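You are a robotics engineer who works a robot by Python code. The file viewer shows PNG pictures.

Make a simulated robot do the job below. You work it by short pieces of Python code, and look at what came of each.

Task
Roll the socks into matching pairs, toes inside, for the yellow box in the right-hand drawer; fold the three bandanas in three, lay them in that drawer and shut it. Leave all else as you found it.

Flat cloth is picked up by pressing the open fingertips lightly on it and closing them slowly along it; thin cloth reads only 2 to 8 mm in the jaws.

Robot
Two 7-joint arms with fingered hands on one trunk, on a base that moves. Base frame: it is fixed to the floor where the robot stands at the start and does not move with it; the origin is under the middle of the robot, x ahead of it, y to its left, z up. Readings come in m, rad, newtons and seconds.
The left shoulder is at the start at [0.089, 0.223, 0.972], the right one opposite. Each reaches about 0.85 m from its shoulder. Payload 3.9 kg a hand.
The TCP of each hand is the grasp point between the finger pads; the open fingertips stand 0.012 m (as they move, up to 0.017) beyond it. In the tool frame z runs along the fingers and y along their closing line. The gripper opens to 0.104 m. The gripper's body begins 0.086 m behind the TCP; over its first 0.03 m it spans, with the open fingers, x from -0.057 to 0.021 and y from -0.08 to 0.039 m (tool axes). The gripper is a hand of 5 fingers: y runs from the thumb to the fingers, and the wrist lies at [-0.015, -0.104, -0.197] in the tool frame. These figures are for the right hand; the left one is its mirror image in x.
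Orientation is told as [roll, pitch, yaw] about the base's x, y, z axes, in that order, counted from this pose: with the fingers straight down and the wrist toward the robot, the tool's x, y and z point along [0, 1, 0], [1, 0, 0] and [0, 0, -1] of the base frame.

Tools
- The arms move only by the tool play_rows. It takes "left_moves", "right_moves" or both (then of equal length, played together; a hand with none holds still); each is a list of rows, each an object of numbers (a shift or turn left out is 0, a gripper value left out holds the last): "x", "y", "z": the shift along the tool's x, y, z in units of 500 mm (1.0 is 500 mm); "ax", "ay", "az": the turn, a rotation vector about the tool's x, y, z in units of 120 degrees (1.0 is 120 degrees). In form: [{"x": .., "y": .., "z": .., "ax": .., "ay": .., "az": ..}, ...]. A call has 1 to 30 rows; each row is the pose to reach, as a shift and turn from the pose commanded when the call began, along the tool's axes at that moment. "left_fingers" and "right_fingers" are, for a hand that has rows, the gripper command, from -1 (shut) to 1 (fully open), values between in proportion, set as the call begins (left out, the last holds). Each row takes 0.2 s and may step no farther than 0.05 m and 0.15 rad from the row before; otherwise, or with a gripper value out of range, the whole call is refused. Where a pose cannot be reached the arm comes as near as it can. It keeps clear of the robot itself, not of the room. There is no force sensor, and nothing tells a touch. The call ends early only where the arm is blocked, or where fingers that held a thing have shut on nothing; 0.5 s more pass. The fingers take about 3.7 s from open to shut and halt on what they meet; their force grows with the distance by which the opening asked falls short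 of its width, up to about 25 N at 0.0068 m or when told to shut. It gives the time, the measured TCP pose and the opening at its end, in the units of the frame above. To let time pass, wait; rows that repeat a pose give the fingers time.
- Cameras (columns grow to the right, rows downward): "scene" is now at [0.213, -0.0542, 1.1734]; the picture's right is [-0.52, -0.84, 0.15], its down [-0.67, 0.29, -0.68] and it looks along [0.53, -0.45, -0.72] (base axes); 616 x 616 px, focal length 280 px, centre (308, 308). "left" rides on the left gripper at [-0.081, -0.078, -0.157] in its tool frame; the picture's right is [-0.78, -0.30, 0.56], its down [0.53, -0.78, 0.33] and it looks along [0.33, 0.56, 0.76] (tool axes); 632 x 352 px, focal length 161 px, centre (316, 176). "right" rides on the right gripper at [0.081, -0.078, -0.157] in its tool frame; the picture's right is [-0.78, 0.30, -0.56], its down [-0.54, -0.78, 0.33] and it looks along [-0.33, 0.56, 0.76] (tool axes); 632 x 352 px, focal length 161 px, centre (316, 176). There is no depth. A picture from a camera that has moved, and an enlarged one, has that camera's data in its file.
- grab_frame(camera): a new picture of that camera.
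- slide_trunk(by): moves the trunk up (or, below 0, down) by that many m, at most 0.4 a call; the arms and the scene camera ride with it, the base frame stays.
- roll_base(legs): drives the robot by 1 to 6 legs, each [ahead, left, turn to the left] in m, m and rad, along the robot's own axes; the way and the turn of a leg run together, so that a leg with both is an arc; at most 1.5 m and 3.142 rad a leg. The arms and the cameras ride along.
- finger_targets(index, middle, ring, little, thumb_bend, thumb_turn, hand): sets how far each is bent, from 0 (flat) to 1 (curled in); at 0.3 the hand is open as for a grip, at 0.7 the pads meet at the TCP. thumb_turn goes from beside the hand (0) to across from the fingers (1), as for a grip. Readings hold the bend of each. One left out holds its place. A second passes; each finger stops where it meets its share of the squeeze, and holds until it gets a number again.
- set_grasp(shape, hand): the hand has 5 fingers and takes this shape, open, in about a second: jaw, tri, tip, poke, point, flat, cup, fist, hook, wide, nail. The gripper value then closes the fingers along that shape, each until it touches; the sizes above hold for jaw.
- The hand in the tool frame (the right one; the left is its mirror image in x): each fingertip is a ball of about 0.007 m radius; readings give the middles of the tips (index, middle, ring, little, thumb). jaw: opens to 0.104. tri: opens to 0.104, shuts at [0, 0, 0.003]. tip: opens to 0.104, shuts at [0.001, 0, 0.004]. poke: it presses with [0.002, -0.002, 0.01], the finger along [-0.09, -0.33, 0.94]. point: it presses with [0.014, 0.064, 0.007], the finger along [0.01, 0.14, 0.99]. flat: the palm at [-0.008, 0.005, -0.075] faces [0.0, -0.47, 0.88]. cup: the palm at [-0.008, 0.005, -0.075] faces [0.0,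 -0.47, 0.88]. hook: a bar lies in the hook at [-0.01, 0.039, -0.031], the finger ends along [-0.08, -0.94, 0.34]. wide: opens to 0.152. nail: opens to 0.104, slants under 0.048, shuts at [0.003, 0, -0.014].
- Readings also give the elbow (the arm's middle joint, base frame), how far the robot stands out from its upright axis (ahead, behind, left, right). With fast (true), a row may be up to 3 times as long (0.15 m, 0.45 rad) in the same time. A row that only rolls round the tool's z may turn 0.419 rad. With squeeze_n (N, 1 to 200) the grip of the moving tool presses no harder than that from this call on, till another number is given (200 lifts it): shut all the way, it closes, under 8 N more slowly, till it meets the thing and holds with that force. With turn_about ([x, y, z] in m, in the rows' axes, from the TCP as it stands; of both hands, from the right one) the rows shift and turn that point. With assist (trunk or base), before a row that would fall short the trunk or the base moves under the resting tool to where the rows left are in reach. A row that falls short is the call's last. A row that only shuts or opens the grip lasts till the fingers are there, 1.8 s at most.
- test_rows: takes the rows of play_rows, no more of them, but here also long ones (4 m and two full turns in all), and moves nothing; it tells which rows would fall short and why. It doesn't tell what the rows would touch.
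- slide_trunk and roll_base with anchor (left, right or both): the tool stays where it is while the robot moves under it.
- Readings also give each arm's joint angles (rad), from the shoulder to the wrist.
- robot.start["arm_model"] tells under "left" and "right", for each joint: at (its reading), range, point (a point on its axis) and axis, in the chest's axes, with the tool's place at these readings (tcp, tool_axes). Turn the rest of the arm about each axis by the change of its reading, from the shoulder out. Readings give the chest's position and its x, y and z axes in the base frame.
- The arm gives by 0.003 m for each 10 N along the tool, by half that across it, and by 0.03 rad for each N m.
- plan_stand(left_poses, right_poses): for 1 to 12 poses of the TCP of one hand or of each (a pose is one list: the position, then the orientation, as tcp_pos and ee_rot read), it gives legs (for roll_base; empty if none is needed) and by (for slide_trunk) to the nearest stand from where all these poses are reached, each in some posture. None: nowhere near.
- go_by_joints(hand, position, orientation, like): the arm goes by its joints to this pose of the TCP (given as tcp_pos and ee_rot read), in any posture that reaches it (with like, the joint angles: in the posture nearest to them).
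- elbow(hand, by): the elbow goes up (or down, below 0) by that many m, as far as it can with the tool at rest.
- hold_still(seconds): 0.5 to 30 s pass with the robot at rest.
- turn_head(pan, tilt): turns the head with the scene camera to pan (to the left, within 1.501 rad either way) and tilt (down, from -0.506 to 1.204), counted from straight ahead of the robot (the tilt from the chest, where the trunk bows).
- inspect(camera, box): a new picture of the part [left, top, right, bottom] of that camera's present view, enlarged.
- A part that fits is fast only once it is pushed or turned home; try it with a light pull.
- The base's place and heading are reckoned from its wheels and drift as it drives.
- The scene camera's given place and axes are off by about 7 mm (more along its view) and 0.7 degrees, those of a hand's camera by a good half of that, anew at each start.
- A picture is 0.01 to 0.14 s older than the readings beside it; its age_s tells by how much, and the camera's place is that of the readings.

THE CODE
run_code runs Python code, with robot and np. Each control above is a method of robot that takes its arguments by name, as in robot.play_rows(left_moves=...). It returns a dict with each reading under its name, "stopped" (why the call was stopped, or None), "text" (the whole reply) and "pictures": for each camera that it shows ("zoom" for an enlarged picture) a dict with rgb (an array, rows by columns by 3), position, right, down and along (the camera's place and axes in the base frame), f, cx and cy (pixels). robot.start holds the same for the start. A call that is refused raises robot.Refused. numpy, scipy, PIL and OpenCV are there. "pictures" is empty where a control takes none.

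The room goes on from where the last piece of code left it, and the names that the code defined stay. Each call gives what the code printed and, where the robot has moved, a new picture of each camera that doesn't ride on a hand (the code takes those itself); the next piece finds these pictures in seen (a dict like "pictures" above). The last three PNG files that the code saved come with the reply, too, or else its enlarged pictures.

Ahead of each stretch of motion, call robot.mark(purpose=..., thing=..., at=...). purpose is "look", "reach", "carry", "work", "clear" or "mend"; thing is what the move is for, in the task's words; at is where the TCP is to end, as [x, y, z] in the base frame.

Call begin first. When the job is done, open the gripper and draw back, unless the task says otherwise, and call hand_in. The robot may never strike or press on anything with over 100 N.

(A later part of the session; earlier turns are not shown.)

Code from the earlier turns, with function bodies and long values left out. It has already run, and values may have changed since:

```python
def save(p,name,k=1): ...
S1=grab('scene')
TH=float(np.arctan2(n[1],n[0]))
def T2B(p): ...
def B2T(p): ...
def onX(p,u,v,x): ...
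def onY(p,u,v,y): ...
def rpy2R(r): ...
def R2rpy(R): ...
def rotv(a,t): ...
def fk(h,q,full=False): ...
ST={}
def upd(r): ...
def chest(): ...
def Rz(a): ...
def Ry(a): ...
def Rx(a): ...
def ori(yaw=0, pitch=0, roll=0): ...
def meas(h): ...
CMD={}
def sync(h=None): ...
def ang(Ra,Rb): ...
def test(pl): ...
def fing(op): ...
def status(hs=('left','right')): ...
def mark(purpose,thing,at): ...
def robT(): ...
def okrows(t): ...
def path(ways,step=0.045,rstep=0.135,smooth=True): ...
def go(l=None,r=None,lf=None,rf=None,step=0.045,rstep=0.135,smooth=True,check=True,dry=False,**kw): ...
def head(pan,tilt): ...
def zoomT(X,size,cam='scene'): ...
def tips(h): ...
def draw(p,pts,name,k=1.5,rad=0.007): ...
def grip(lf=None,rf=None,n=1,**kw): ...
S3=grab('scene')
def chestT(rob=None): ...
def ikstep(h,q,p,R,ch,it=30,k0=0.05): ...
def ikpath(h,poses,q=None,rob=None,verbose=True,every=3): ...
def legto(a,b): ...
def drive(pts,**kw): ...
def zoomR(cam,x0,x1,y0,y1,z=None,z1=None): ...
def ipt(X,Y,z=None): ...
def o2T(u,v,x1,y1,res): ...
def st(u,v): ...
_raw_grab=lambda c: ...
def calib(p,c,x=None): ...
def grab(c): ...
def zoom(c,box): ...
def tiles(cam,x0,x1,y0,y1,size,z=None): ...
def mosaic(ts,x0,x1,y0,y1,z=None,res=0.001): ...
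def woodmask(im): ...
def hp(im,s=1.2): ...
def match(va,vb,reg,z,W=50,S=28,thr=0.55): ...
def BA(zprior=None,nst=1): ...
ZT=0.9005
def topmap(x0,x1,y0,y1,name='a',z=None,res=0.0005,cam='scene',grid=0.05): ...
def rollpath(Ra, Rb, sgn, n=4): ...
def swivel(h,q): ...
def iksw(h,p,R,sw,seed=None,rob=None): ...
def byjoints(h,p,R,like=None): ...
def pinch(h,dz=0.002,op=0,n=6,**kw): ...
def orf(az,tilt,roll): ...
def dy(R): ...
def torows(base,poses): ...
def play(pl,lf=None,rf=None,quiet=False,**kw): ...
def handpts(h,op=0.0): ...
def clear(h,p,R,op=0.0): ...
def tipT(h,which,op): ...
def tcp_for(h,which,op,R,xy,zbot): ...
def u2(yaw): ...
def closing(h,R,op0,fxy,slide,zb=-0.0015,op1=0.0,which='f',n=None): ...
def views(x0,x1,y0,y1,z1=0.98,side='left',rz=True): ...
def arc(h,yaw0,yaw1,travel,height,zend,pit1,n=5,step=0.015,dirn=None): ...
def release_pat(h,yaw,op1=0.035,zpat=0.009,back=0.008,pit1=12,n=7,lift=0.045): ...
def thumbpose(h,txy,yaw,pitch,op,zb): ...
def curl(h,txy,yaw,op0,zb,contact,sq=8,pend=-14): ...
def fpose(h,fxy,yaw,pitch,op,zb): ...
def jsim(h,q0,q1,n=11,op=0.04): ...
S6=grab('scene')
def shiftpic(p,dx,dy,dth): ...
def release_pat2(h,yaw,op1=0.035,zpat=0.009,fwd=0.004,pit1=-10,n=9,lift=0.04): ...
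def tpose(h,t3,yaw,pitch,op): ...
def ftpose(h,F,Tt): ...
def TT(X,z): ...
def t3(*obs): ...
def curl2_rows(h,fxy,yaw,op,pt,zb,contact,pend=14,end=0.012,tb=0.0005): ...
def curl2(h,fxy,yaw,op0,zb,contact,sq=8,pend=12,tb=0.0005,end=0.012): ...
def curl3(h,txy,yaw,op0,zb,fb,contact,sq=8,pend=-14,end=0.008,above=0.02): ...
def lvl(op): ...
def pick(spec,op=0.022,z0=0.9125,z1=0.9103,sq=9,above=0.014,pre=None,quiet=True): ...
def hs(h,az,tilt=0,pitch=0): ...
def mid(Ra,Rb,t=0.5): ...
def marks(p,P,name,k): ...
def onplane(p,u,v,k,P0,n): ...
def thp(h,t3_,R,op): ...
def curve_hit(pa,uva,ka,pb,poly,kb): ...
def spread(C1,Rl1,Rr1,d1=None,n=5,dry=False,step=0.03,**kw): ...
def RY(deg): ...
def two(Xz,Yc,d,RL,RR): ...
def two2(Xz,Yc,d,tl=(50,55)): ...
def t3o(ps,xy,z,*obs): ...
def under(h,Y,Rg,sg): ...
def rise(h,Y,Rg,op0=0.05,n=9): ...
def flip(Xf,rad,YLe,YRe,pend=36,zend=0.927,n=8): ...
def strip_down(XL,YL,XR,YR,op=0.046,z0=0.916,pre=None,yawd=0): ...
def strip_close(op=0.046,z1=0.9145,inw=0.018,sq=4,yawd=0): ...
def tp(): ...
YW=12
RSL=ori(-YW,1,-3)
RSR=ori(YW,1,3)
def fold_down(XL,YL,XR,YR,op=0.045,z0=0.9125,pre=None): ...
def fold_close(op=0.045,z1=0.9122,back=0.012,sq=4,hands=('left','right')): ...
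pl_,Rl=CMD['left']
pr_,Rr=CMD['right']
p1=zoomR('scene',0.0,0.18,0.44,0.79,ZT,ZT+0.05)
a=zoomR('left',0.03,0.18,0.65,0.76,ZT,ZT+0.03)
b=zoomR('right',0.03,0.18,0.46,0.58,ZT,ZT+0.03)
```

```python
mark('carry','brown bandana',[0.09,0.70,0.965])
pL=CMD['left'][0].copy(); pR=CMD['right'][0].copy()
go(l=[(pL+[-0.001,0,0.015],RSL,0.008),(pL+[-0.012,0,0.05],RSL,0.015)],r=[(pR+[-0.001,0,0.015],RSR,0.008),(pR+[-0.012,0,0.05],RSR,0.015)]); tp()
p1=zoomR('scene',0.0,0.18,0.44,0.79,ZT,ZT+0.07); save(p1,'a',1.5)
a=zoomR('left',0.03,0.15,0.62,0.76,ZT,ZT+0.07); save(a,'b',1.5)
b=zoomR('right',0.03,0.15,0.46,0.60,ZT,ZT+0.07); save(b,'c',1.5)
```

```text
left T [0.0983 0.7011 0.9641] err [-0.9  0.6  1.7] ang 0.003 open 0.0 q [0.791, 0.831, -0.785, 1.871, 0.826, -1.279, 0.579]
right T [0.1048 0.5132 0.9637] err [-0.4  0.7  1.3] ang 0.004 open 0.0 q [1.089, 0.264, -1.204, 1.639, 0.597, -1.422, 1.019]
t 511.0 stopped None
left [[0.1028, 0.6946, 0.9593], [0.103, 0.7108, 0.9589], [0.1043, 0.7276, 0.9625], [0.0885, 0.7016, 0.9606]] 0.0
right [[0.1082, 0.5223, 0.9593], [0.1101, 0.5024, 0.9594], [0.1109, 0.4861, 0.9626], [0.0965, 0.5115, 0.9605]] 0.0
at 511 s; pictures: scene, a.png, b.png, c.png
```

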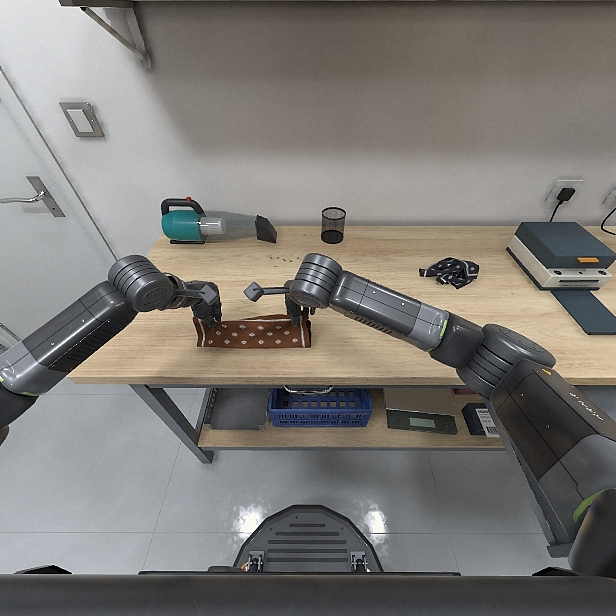

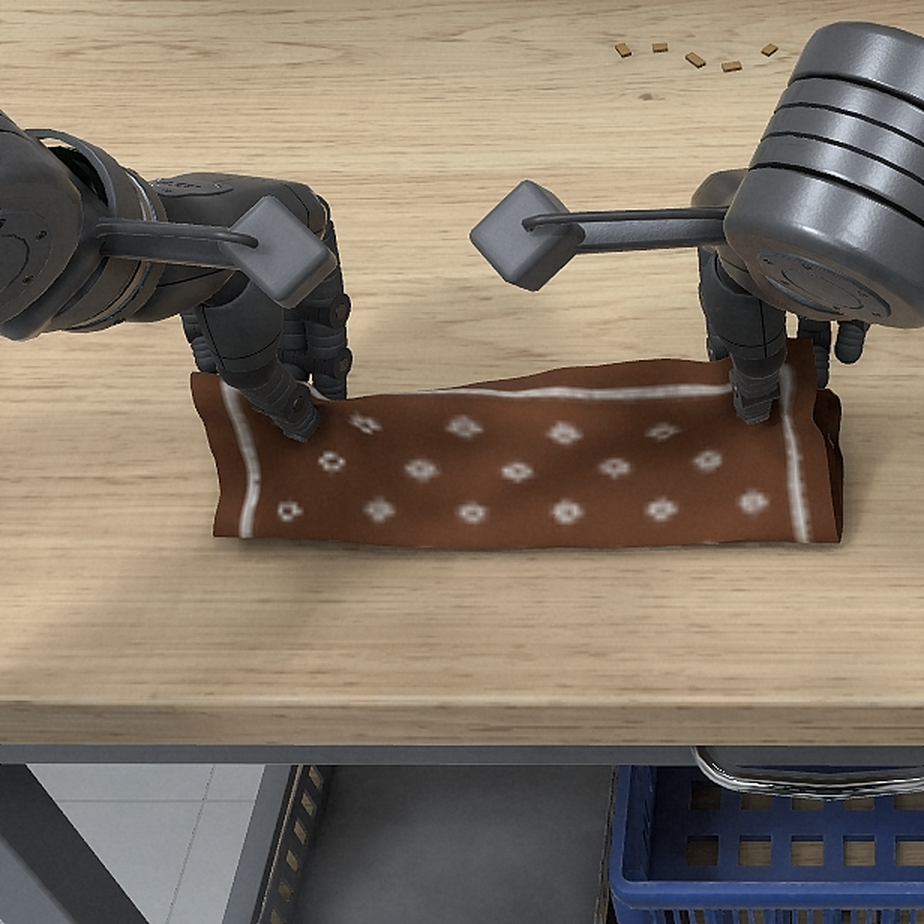

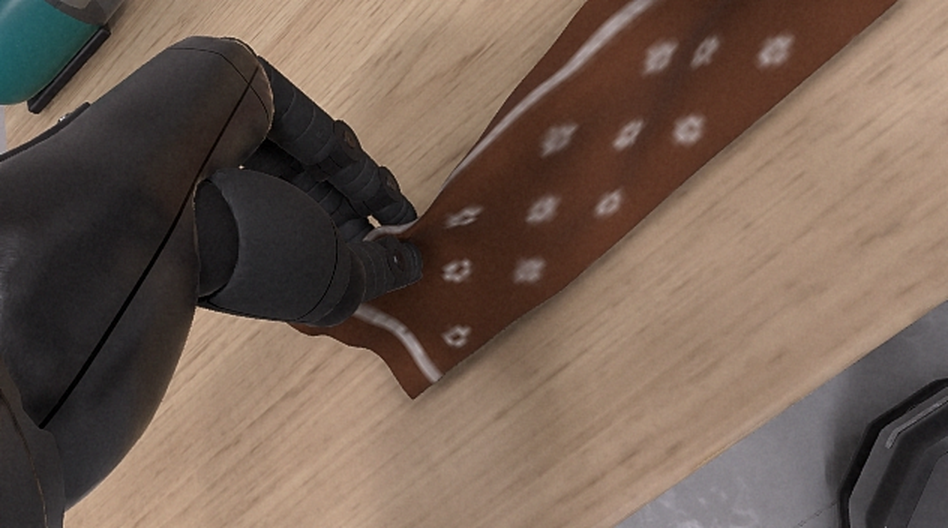

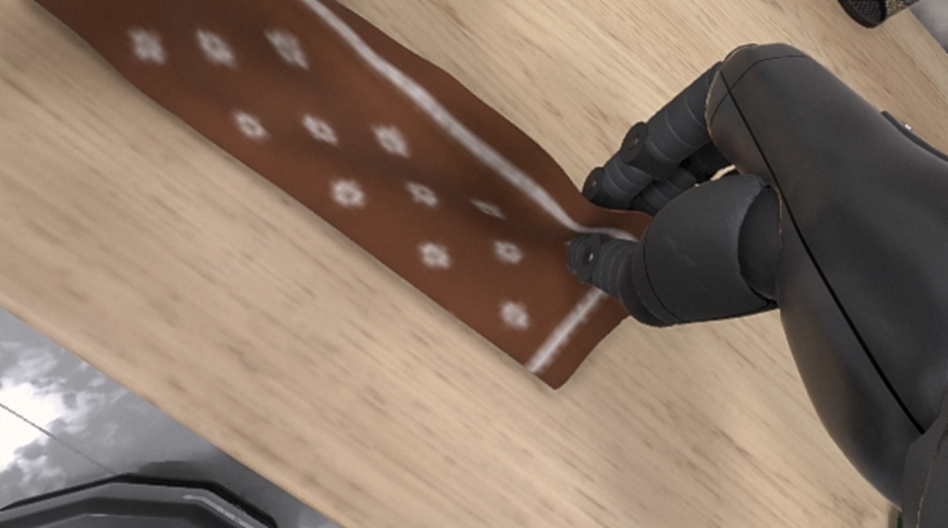

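```python
p1=zoomR('scene',0.03,0.14,0.45,0.54,ZT,ZT+0.07); save(p1,'a',1.5)
a=grab('left'); save(a,'b',1.5)
b=grab('right'); save(b,'c',1.5)
```

```text
at 511 s; pictures: a.png, b.png, c.png
```

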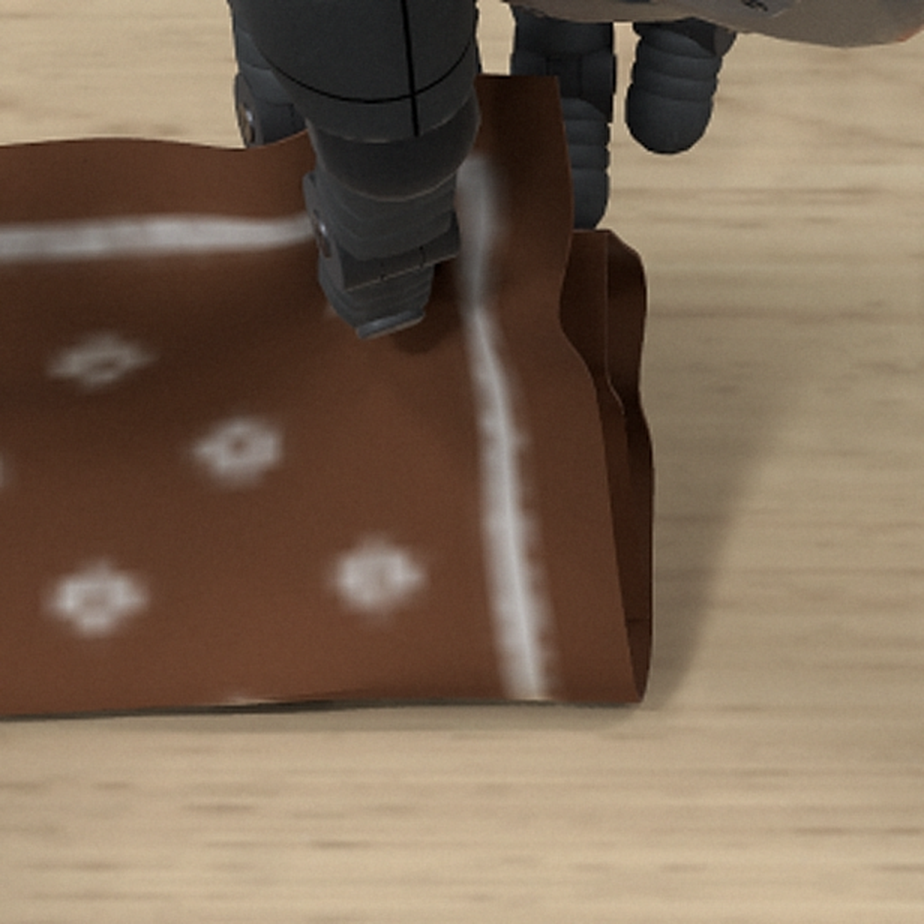

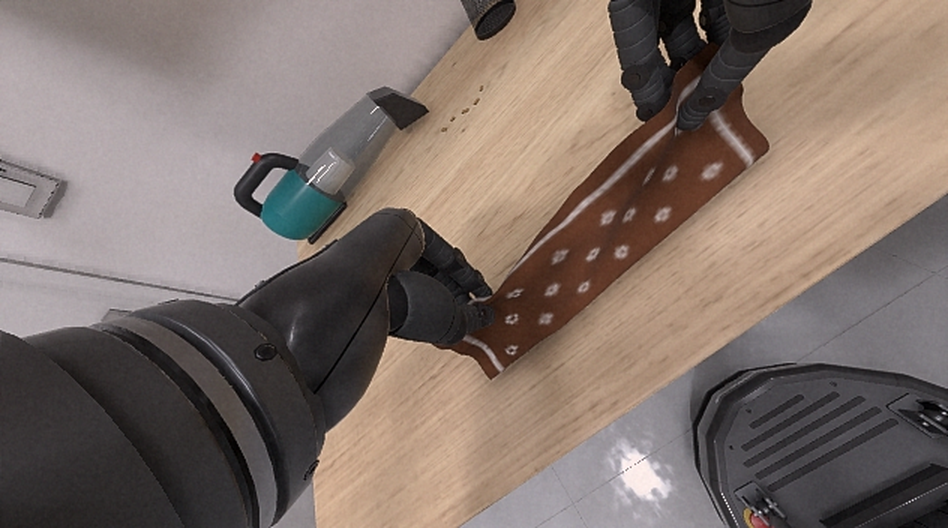

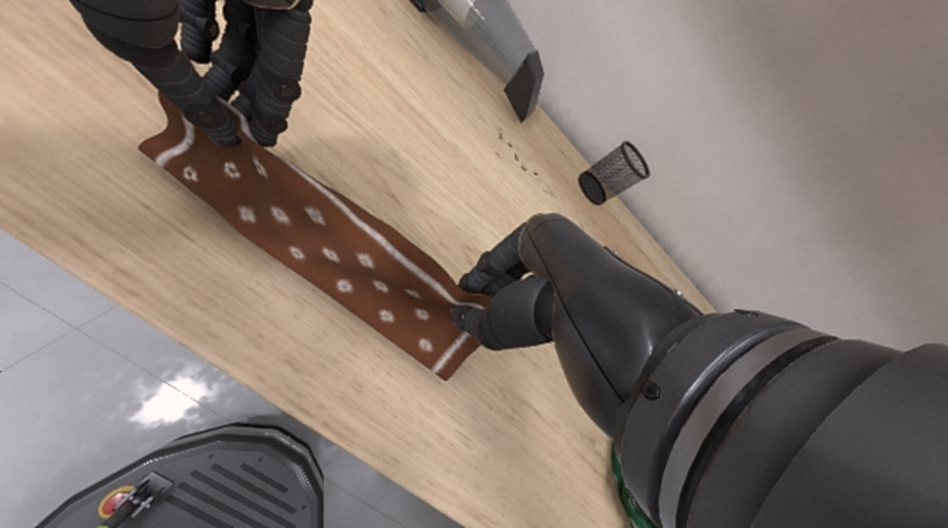

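```python
mark('carry','brown bandana',[0.06,0.70,1.02])
pL=np.array([0.06,0.7005,1.02]); pR=np.array([0.064,0.5125,1.02])
go(l=[(pL,RSL,0.02)],r=[(pR,RSR,0.02)]); tp()
p1=zoomR('scene',0.0,0.12,0.44,0.79,ZT,ZT+0.13); save(p1,'a',1.5)
a=grab('left'); save(a,'b',1.5)
b=grab('right'); save(b,'c',1.5)
print(ST['stands out'],ST['left_elbow'] if 'left_elbow' in ST else [k for k in ST])
```

```text
left T [0.0591 0.7012 1.021 ] err [-0.9  0.7  1. ] ang 0.003 open 0.0 q [0.838, 0.908, -0.723, 2.054, 0.918, -1.426, 0.66]
right T [0.0639 0.5132 1.0206] err [-0.1  0.7  0.6] ang 0.004 open 0.0 q [1.154, 0.279, -1.166, 1.826, 0.665, -1.607, 1.1]
t 512.3 stopped None
left [[0.0635, 0.6946, 1.0162], [0.0637, 0.7109, 1.0158], [0.0651, 0.7277, 1.0194], [0.0493, 0.7017, 1.0175]] 0.0
right [[0.0673, 0.5223, 1.0162], [0.0692, 0.5024, 1.0163], [0.07, 0.4861, 1.0195], [0.0555, 0.5115, 1.0174]] 0.0
[0.52, 0.33, 0.55, 0.36] [0.749, 0.772, 1.113]
at 513 s; pictures: scene, a.png, b.png, c.png
```

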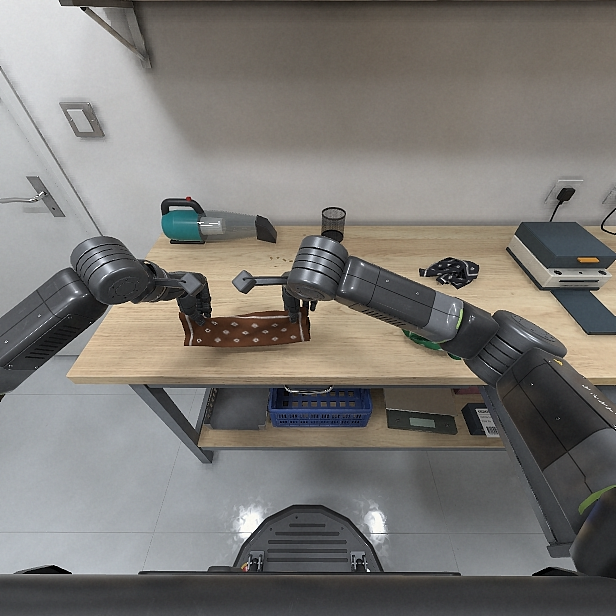

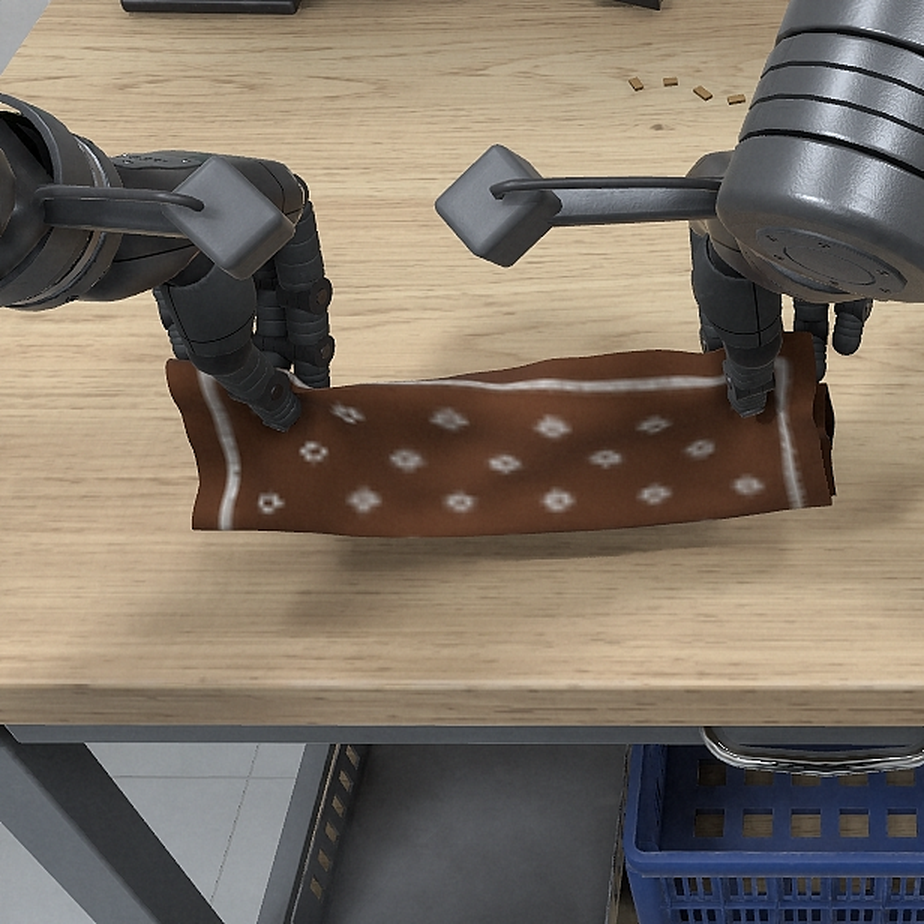

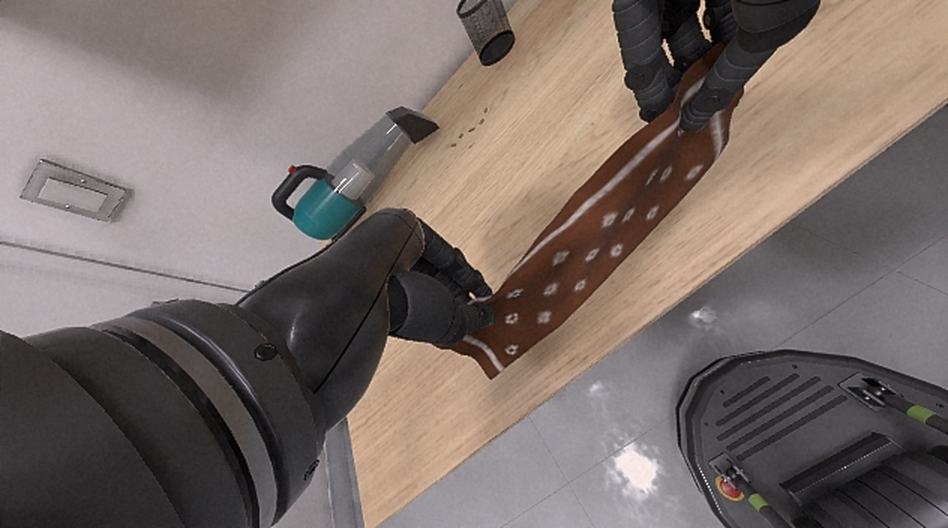

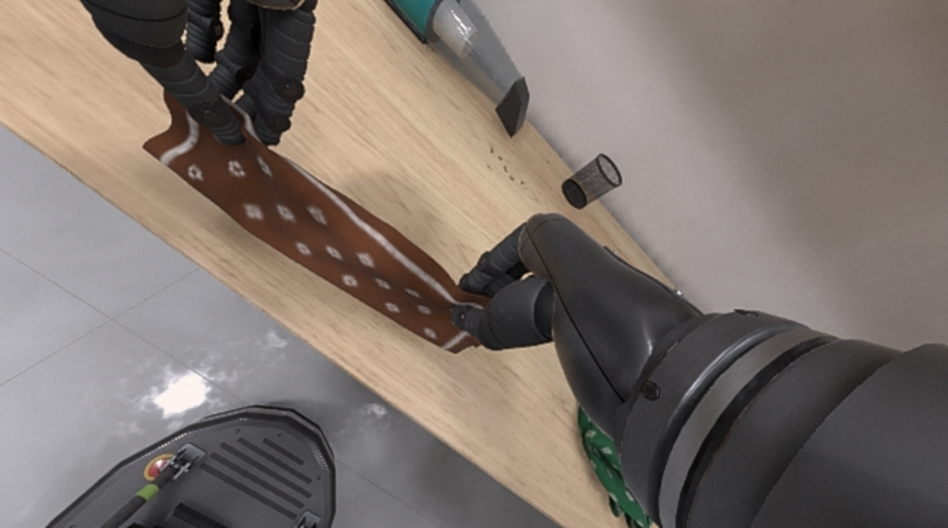

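```python
ps=robot.start['pictures']['scene']; save(ps,'a',1.5)
print(B2T(np.array(ps['position'])), B2T(np.zeros(3)), TH)
names=[k for k,v in globals().items() if isinstance(v,dict) and 'rgb' in v and 'along' in v]
for k in names:
    v=globals()[k]; o=B2T(np.array(v['position'])); d=B2T(np.array(v['position'])+np.array(v['along']))-o
    if v['rgb'].shape[0]==616 and v['f']<400: print(k,o.round(2),d.round(2),round(v['f']))
import os; print([f for f in os.listdir('.') if f.endswith('png')])
```

```text
[-0.4117 -0.0125  1.1734] [-0.6294 -0.0428  0.    ] -0.3871909519870254
S0 [-0.41 -0.01  1.17] [ 0.66 -0.22 -0.72] 280
S1 [-0.54 -0.07  1.47] [ 0.83 -0.15 -0.54] 280
S2 [-0.56  0.    1.46] [ 0.63  0.42 -0.65] 280
S3 [-0.56 -0.08  1.45] [ 0.65 -0.25 -0.72] 280
S4 [-0.24  0.71  1.45] [ 0.65 -0.07 -0.76] 280
S5 [-0.25  0.7   1.45] [ 0.65 -0.07 -0.76] 280
S6 [-0.29  0.65  1.46] [ 0.35 -0.55 -0.76] 280
ps [-0.41 -0.01  1.17] [ 0.66 -0.22 -0.72] 280
['l1.png', 'za.png', 'o3.png', 's0.png', 'r1.png', 'a.png', 'h1.png', 'c.png', 'scene.png', 'zh.png', 's2.png', 'z3.png', 'z1.png', 's1.png', 'o1.png', 'd.png', 'e.png', 'left.png', 'o2.png', 'z2.png', 'b.png', 'right.png']
at 513 s; pictures: a.png
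```

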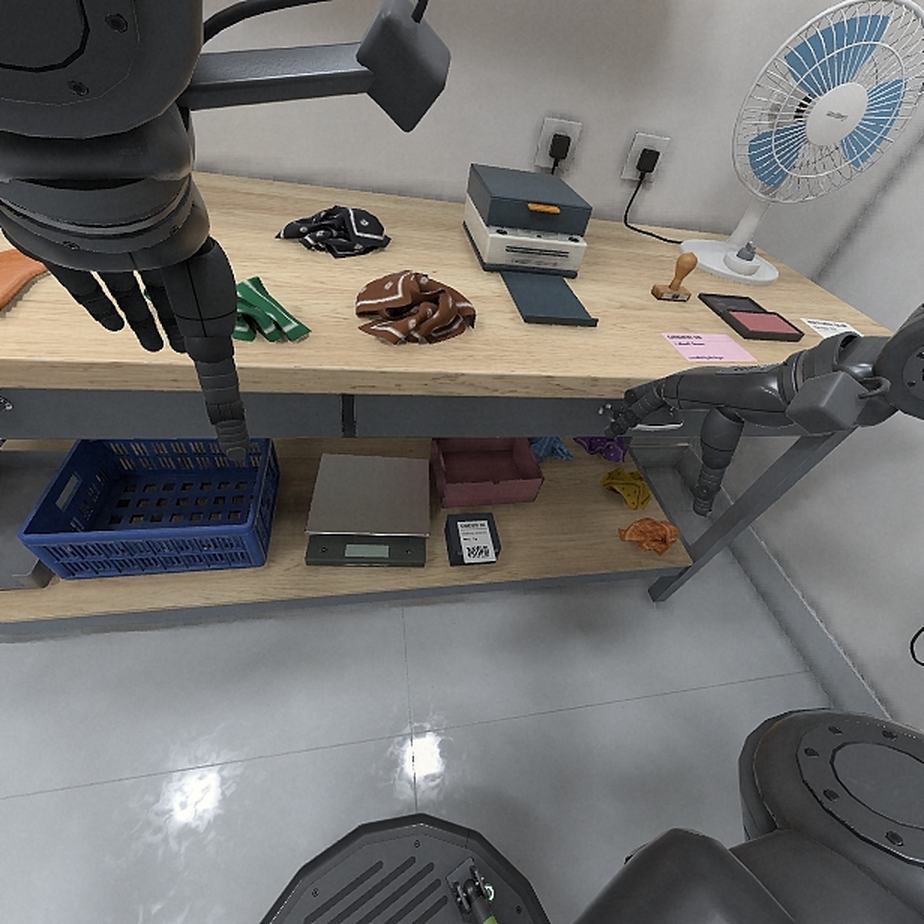

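```python
save(S6,'a',1.5); save(S3,'b',1.5); save(S1,'c',1.5)
```

```text
at 513 s; pictures: a.png, b.png, c.png
```

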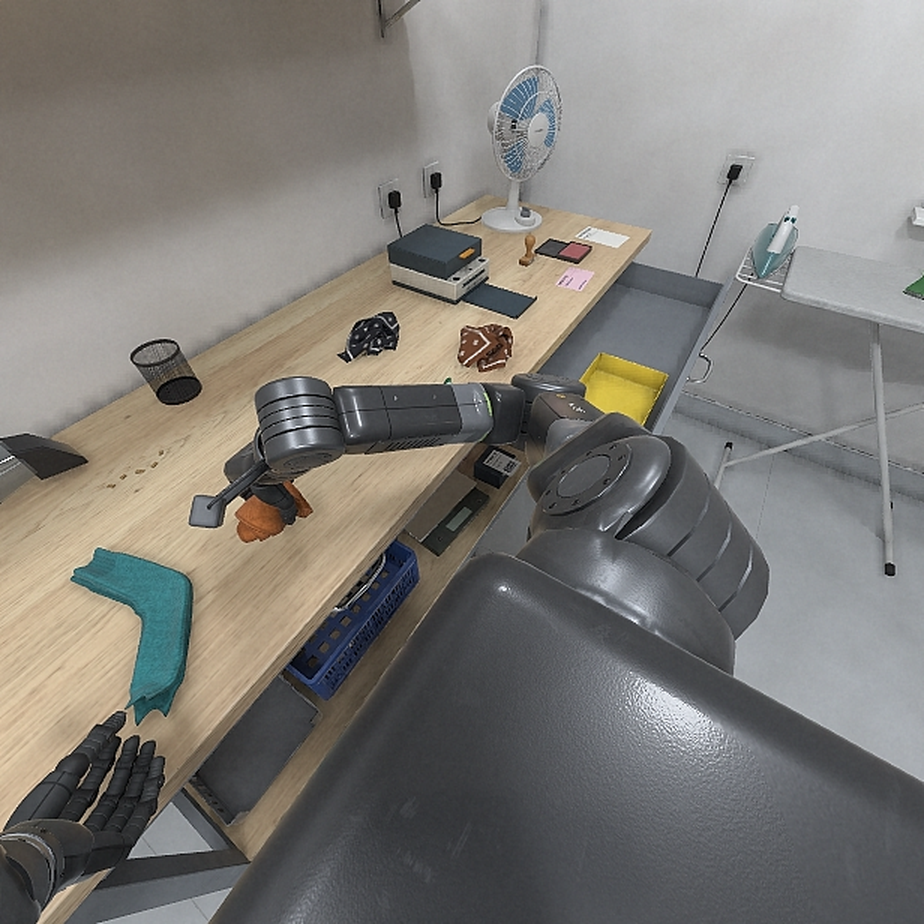

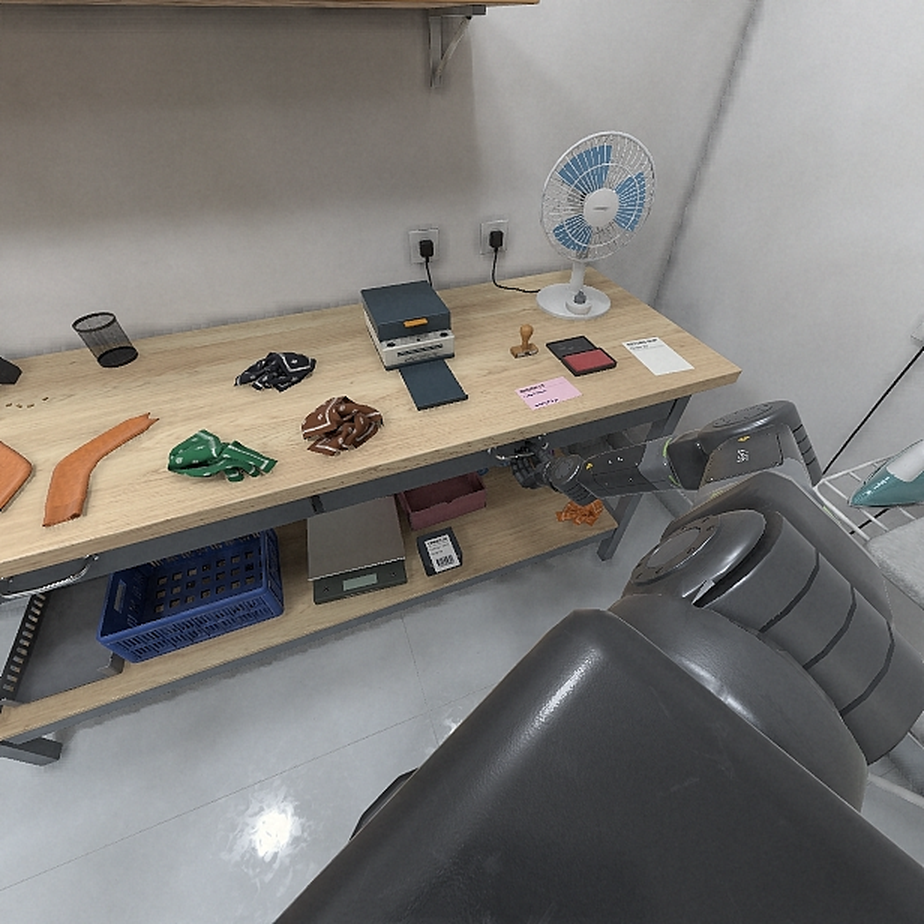

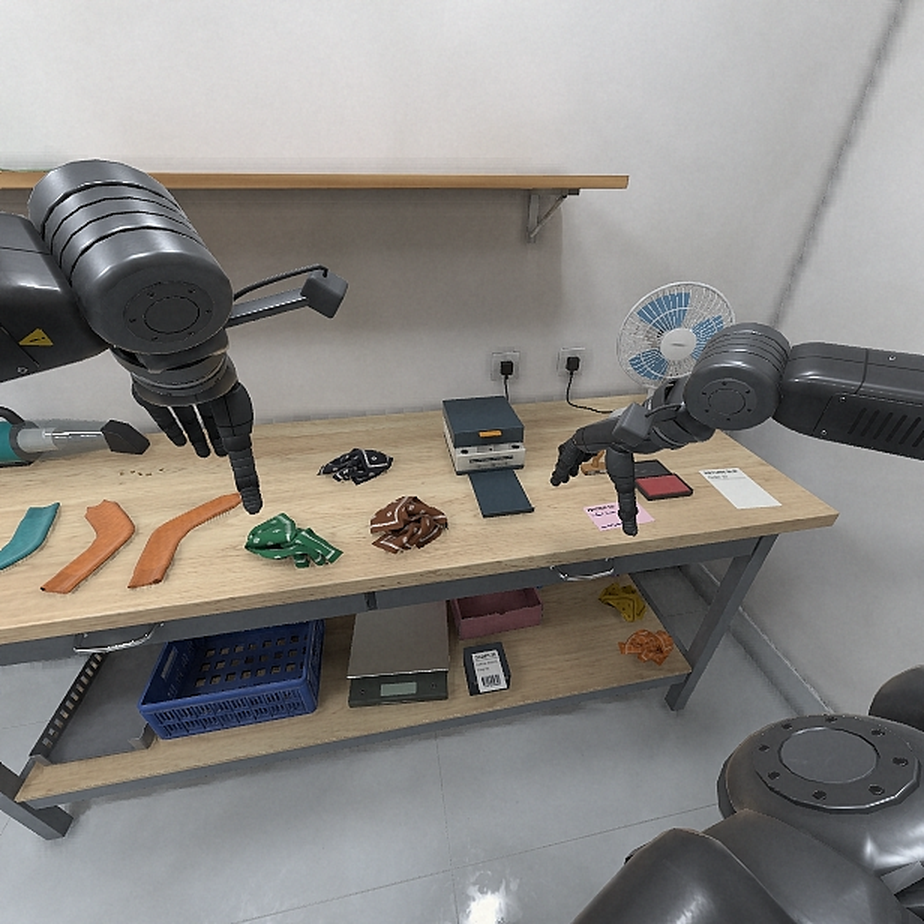

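```python
Z=lambda p,u,v,z: onplane(p,u,v,1.5,[0,0,z],np.array([0,0,1.])).round(3)
print('foot near',Z(S6,889,574,0),'foot far',Z(S6,730,448,0))
print('iron tip',t3((S6,757,277,1.5),(S3,851,500,1.5)),'rest corner',t3((S6,737,280,1.5),(S3,815,487,1.5)))
for z in(0.8,0.85,0.9): print(z,'board edge',Z(S6,783,293,z),Z(S6,920,324,z),'rest',Z(S6,737,280,z),Z(S3,815,487,z),Z(S3,874,541,z), Z(S6,783,293,z))
print('iron top',[Z(S6,795,208,z) for z in (1.0,1.05,1.1)])
```

```text
foot near [-1.251 -0.813  0.   ] foot far [-0.631 -1.176  0.   ]
iron tip (array([-0.3631, -0.891 ,  0.8654]), array([0.0025, 0.0025])) rest corner (array([-0.3149, -0.8729,  0.8527]), array([0.0044, 0.0044]))
0.8 board edge [-0.459 -0.982  0.8  ] [-0.815 -0.996  0.8  ] rest [-0.32  -0.997  0.8  ] [-0.289 -0.949  0.8  ] [-0.421 -0.933  0.8  ] [-0.459 -0.982  0.8  ]
0.85 board edge [-0.446 -0.858  0.85 ] [-0.775 -0.87   0.85 ] rest [-0.318 -0.871  0.85 ] [-0.31  -0.882  0.85 ] [-0.432 -0.868  0.85 ] [-0.446 -0.858  0.85 ]
0.9 board edge [-0.433 -0.734  0.9  ] [-0.735 -0.745  0.9  ] rest [-0.316 -0.746  0.9  ] [-0.33  -0.815  0.9  ] [-0.442 -0.802  0.9  ] [-0.433 -0.734  0.9  ]
iron top [array([-0.376, -1.087,  1.   ]), array([-0.367, -0.897,  1.05 ]), array([-0.357, -0.707,  1.1  ])]
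at 513 s; pictures: none, as the robot has not moved
```

```python
mark('carry','brown bandana',[-0.18,-0.2,1.02])
drive([[-0.645,0.20,0.0],[-0.645,-0.42,0.0]]); status()
p=grab('scene'); save(p,'a',1.5)
```

```text
legs [[-0.241, -0.281, -0.004], [0.0, -0.62, 0.0]] now [-0.6528 -0.4532  0.0042] stopped None out [0.52, 0.33, 0.55, 0.36]
left T [-0.187  -0.2315  1.0209] err [0. 0. 0.] ang 0.000 open 0.0 q [0.838, 0.906, -0.723, 2.053, 0.92, -1.426, 0.66]
right T [-0.1823 -0.4191  1.0208] err [0. 0. 0.] ang 0.000 open 0.0 q [1.154, 0.279, -1.166, 1.829, 0.667, -1.609, 1.1]
t 518.9 stopped None
at 519 s; pictures: scene, a.png
```

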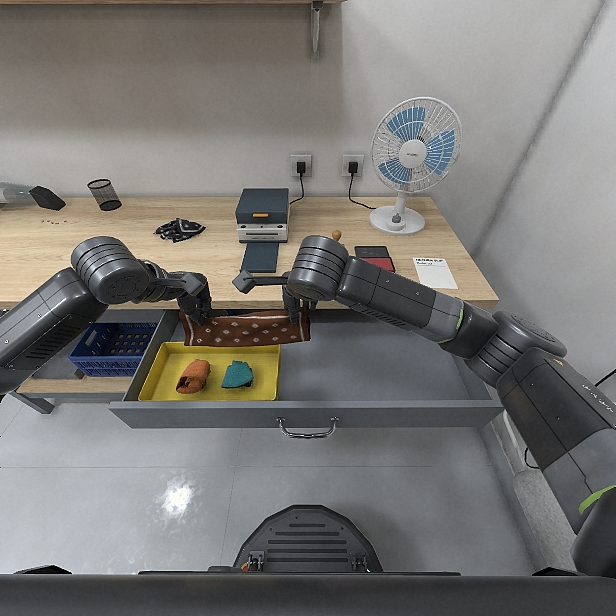

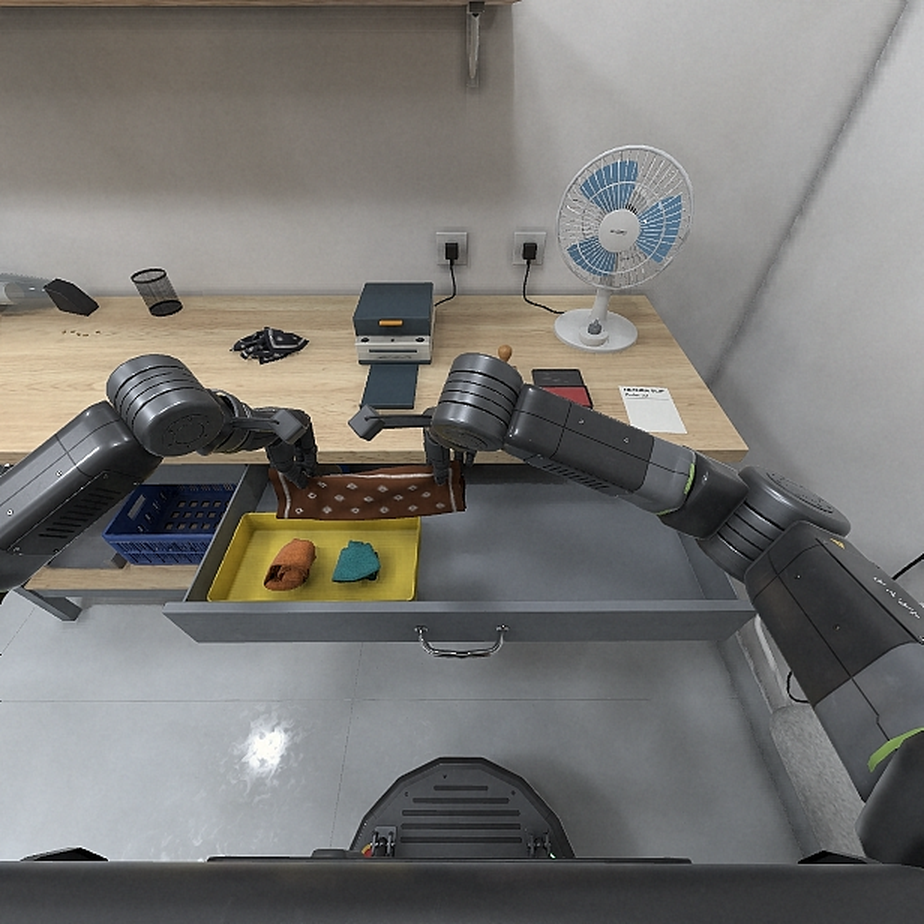

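```python
pz=zoom('scene',[250,270,520,450]); save(pz,'a',1.5); print(pz['rgb'].shape)
pd0=p
print('bench edge',Z(p,748,450,ZT),Z(p,500,451,ZT),Z(p,200,452,ZT))
print('box rim',Z(p,420,517,0.81),Z(p,414,601,0.81),Z(p,243,513,0.81))
print('panel top',Z(p,164,604,0.86),Z(p,755,600,0.86),Z(p,460,602,0.86))
print(ST['right_elbow'],B2T(np.array(ST['right_elbow'])))
```

```text
(616, 616, 3)
bench edge [-0.01 -0.99  0.9 ] [-0.015 -0.523  0.9  ] [-0.021  0.041  0.9  ]
box rim [-0.103 -0.372  0.81 ] [-0.27  -0.375  0.81 ] [-0.095 -0.033  0.81 ]
panel top [-0.301 -0.01   0.86 ] [-0.289 -0.892  0.86 ] [-0.295 -0.45   0.86 ]
[0.001, -0.76, 1.121] [-0.3415 -0.7461  1.121 ]
at 519 s; pictures: a.png
```

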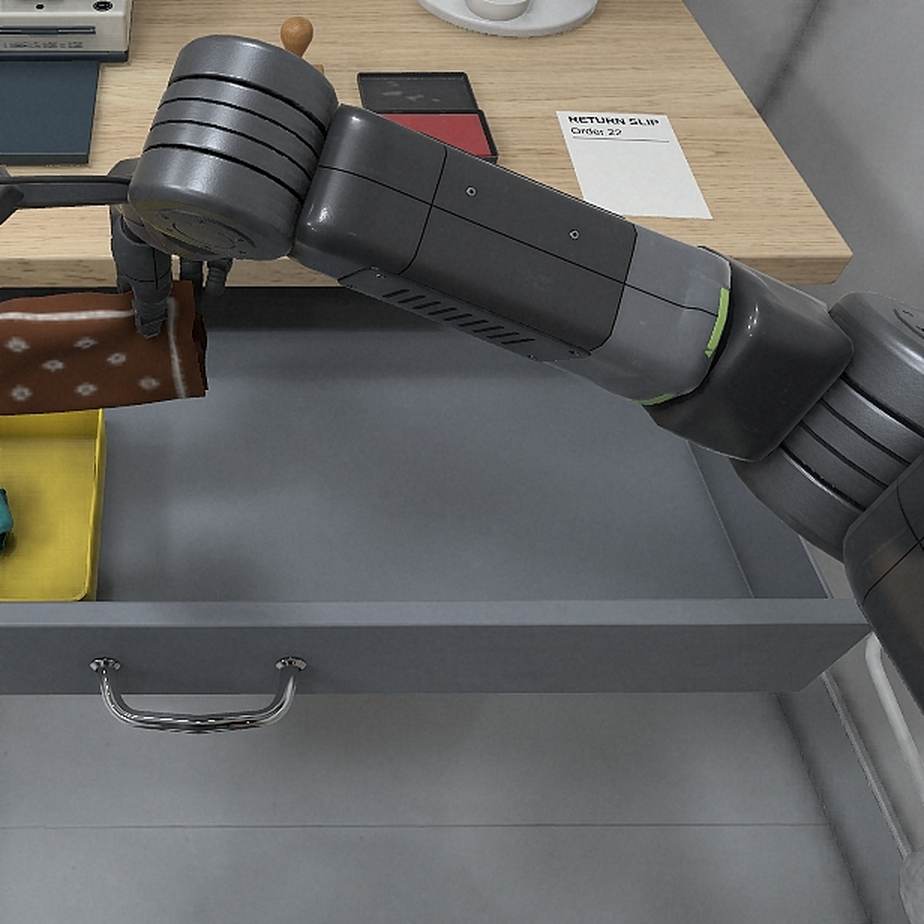

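```python
def layway(seq,Yc):
    d=CMD['left'][0][1]-CMD['right'][0][1]
    return ([(np.array([x,Yc+dy+d/2,z]),RY(pp)@RSL,st) for x,dy,z,pp,st in seq],[(np.array([x,Yc+dy-d/2,z]),RY(pp)@RSR,st) for x,dy,z,pp,st in seq])
seq=[(-0.125,0.05,0.975,-12,0.04),(-0.105,0,0.89,-20,0.035),(-0.098,0,0.832,-22,0.025),(-0.076,0,0.803,-23,0.014),(-0.054,0,0.782,-24,0.014),(-0.044,0,0.773,-24,0.01)]
L,R=layway(seq,-0.565)
pl=path({'left':L,'right':R})
for h in pl: print(h); ikpath(h,pl[h],every=4)
go(l=L,r=R,dry=True)
```

```text
left
0 [-0.175 -0.269  1.019] [ 0.89  0.8  -0.8   2.04  0.82 -1.45  0.73] err 0.000 0.000 elbow [-0.45 -0.    1.1 ] d 0.37
4 [-0.128 -0.412  0.98 ] [ 0.94  0.42 -1.06  1.84  0.4  -1.38  0.91] err 0.000 0.000 elbow [-0.39 -0.11  1.07] d 0.42
8 [-0.103 -0.471  0.874] [ 0.79  0.26 -1.21  1.54 -0.03 -1.08  1.08] err 0.000 0.000 elbow [-0.41 -0.16  1.02] d 0.48
12 [-0.08  -0.471  0.807] [ 0.74  0.19 -1.23  1.27 -0.19 -0.86  1.19] err 0.000 0.000 elbow [-0.42 -0.18  1.01] d 0.53
16 [-0.044 -0.471  0.773] [ 0.76  0.08 -1.23  0.97 -0.28 -0.66  1.27] err 0.000 0.000 elbow [-0.41 -0.22  1.01] d 0.58
right
0 [-0.172 -0.456  1.019] [ 1.14  0.4  -1.16  1.88  0.67 -1.55  1.07] err 0.000 0.000 elbow [-0.35 -0.78  1.12] d 0.40
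4 [-0.128 -0.599  0.98 ] [ 0.99  0.79 -1.11  1.94  0.59 -1.16  0.9 ] err 0.000 0.000 elbow [-0.43 -0.89  1.12] d 0.39
8 [-0.103 -0.659  0.874] [ 0.71  0.85 -1.1   1.74  0.21 -0.72  0.99] err 0.000 0.000 elbow [-0.48 -0.91  1.08] d 0.44
12 [-0.08  -0.659  0.807] [ 0.62  0.72 -1.08  1.49  0.02 -0.54  1.05] err 0.000 0.000 elbow [-0.48 -0.87  1.04] d 0.49
16 [-0.044 -0.659  0.773] [ 0.65  0.59 -1.07  1.22 -0.04 -0.38  1.05] err 0.000 0.000 elbow [-0.46 -0.84  1.03] d 0.54
17 rows: ['every row is in reach']
at 519 s; pictures: scene
```

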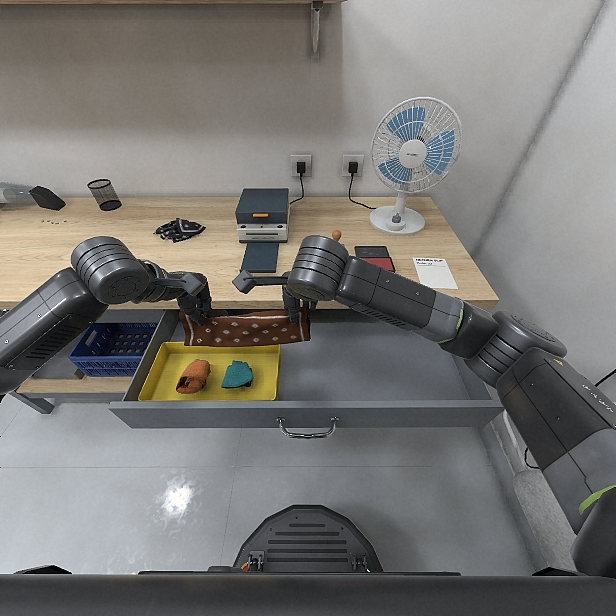

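```python
L,R=layway(seq,-0.556)
mark('carry','brown bandana',L[-1][0])
go(l=L,r=R); tp(); print(B2T(np.array(ST['right_elbow'])))
p1=zoomR('scene',-0.2,0.0,-0.75,-0.37,0.752,0.82); save(p1,'a',1.5)
a=grab('left'); save(a,'b',1.5)
b=grab('right'); save(b,'c',1.5)
```

```text
left T [-0.0436 -0.4622  0.7726] err [ 0.4 -0.  -0.4] ang 0.001 open 0.0 q [0.721, 0.101, -1.152, 1.009, -0.29, -0.651, 1.197]
right T [-0.0435 -0.6493  0.7724] err [ 0.5  0.5 -0.6] ang 0.005 open 0.0 q [0.642, 0.569, -1.052, 1.227, -0.051, -0.405, 1.04]
t 523.3 stopped None
left [[-0.0376, -0.4688, 0.77], [-0.0373, -0.4525, 0.7697], [-0.0376, -0.4357, 0.7735], [-0.0512, -0.4618, 0.7655]] 0.0
right [[-0.0387, -0.6409, 0.7715], [-0.0369, -0.6601, 0.7706], [-0.0375, -0.6764, 0.7739], [-0.0498, -0.651, 0.7661]] 0.0
[-0.4583 -0.8358  1.021 ]
at 524 s; pictures: scene, a.png, b.png, c.png
```

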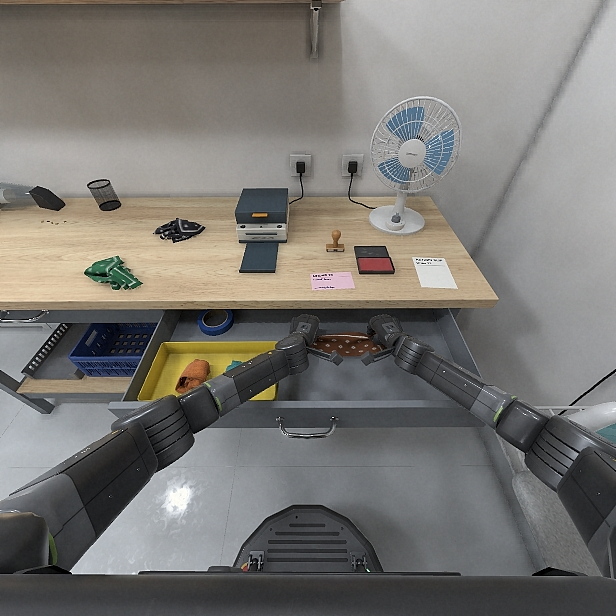

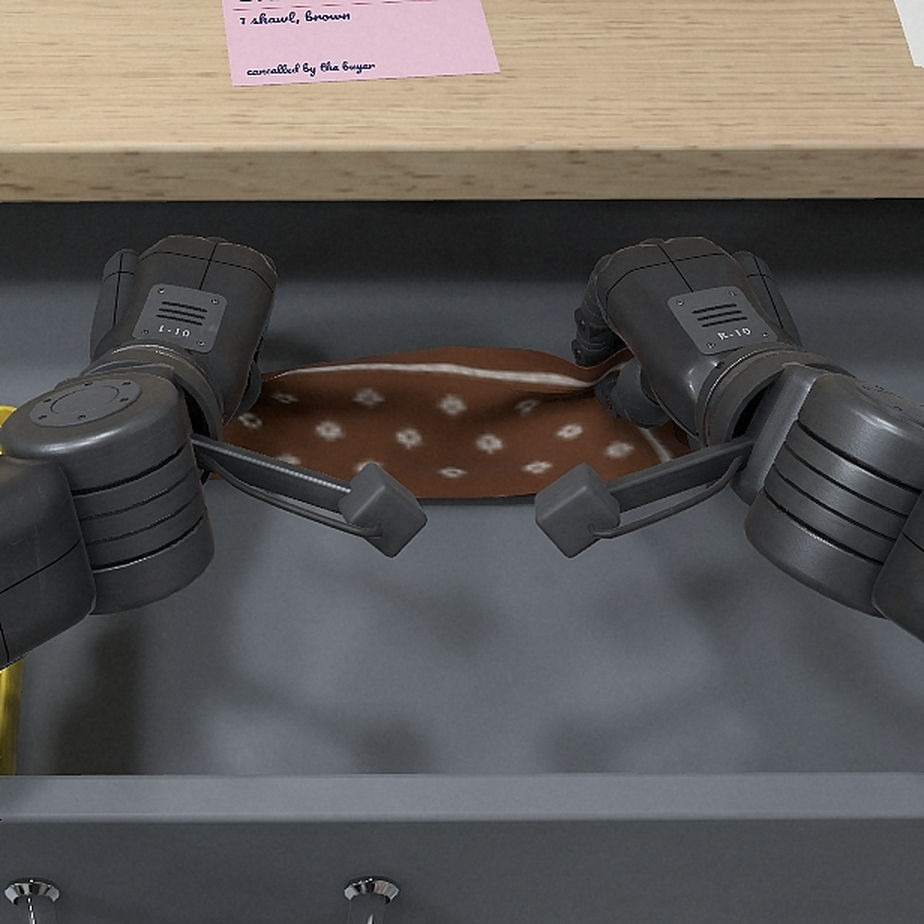

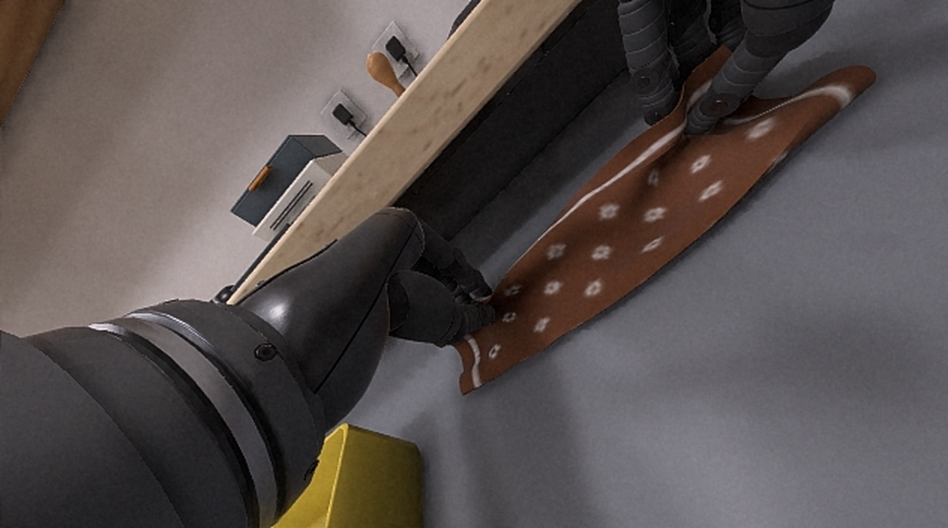

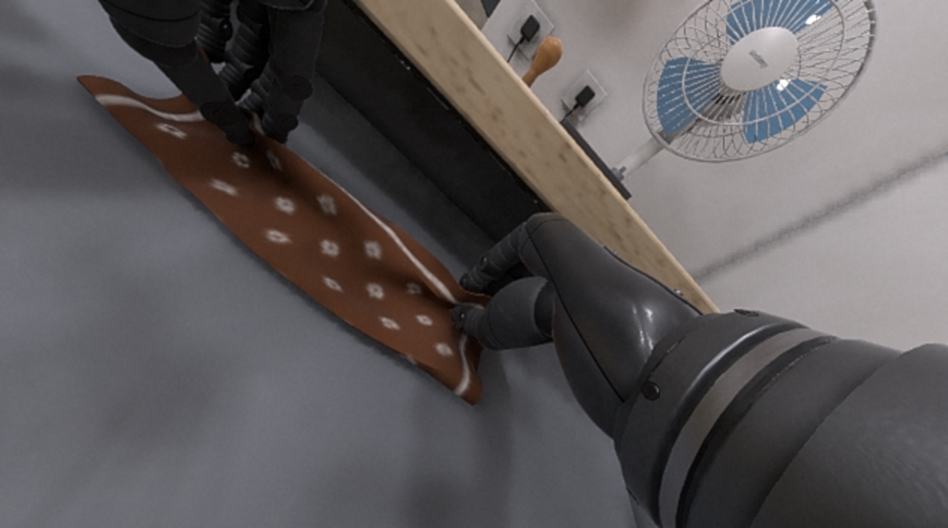

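```python
def letgo(offs,op=0.04):
    W={}
    for h,sg in(('left',1),('right',-1)):
        p,R=CMD[h]; W[h[0]]=[(p+np.array([dx,sg*dy,dz]),RY(pp)@R,st) for dx,dy,dz,pp,st in offs]
    return W
W=letgo([(-0.001,0,0.013,0,0.002),(-0.012,0.002,0.04,0,0.012),(-0.05,0.01,0.09,4,0.03)])
W['l'].append((np.array([-0.17,-0.30,1.0]),RY(-12)@ori(-25,0,-5),0.045)); W['r'].append((np.array([-0.17,-0.58,1.0]),RY(-12)@ori(15,0,3),0.045))
pl=path({'left':W['l'],'right':W['r']}); ikpath('right',pl['right'],every=4)
mark('clear','brown bandana',W['l'][-1][0])
go(**W,lf=0.04,rf=0.04)
p1=zoomR('scene',-0.2,0.02,-0.75,-0.37,0.752,0.78); save(p1,'a',1.5)
b=zoomR('right',-0.13,0.02,-0.72,-0.40,0.752,0.77); save(b,'b',1.5)
```

```text
0 [-0.044 -0.65   0.775] [ 0.65  0.57 -1.05  1.23 -0.04 -0.41  1.04] err 0.000 0.000 elbow [-0.46 -0.84  1.02] d 0.54
4 [-0.045 -0.65   0.782] [ 0.65  0.59 -1.06  1.26 -0.02 -0.43  1.03] err 0.000 0.000 elbow [-0.46 -0.84  1.02] d 0.53
8 [-0.054 -0.651  0.808] [ 0.67  0.65 -1.07  1.39  0.03 -0.51  1.02] err 0.000 0.000 elbow [-0.46 -0.86  1.04] d 0.51
12 [-0.122 -0.654  0.906] [ 0.77  0.9  -1.11  1.87  0.34 -0.83  0.95] err 0.000 0.000 elbow [-0.48 -0.92  1.09] d 0.41
16 [-0.17 -0.58  1.  ] [ 0.97  0.81 -1.1   2.12  0.55 -1.25  0.95] err 0.000 0.000 elbow [-0.43 -0.9   1.12] d 0.34
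left T [-0.1693 -0.2992  1.0003] err [0.7 0.8 0.3] ang 0.004 open 0.04 q [0.89, 0.888, -0.97, 2.07, 0.757, -1.086, 0.628]
right T [-0.1697 -0.5794  1.0001] err [0.3 0.6 0.1] ang 0.005 open 0.0394 q [0.986, 0.81, -1.119, 2.121, 0.545, -1.26, 0.963]
t 527.6 stopped None
at 528 s; pictures: scene, a.png, b.png
```

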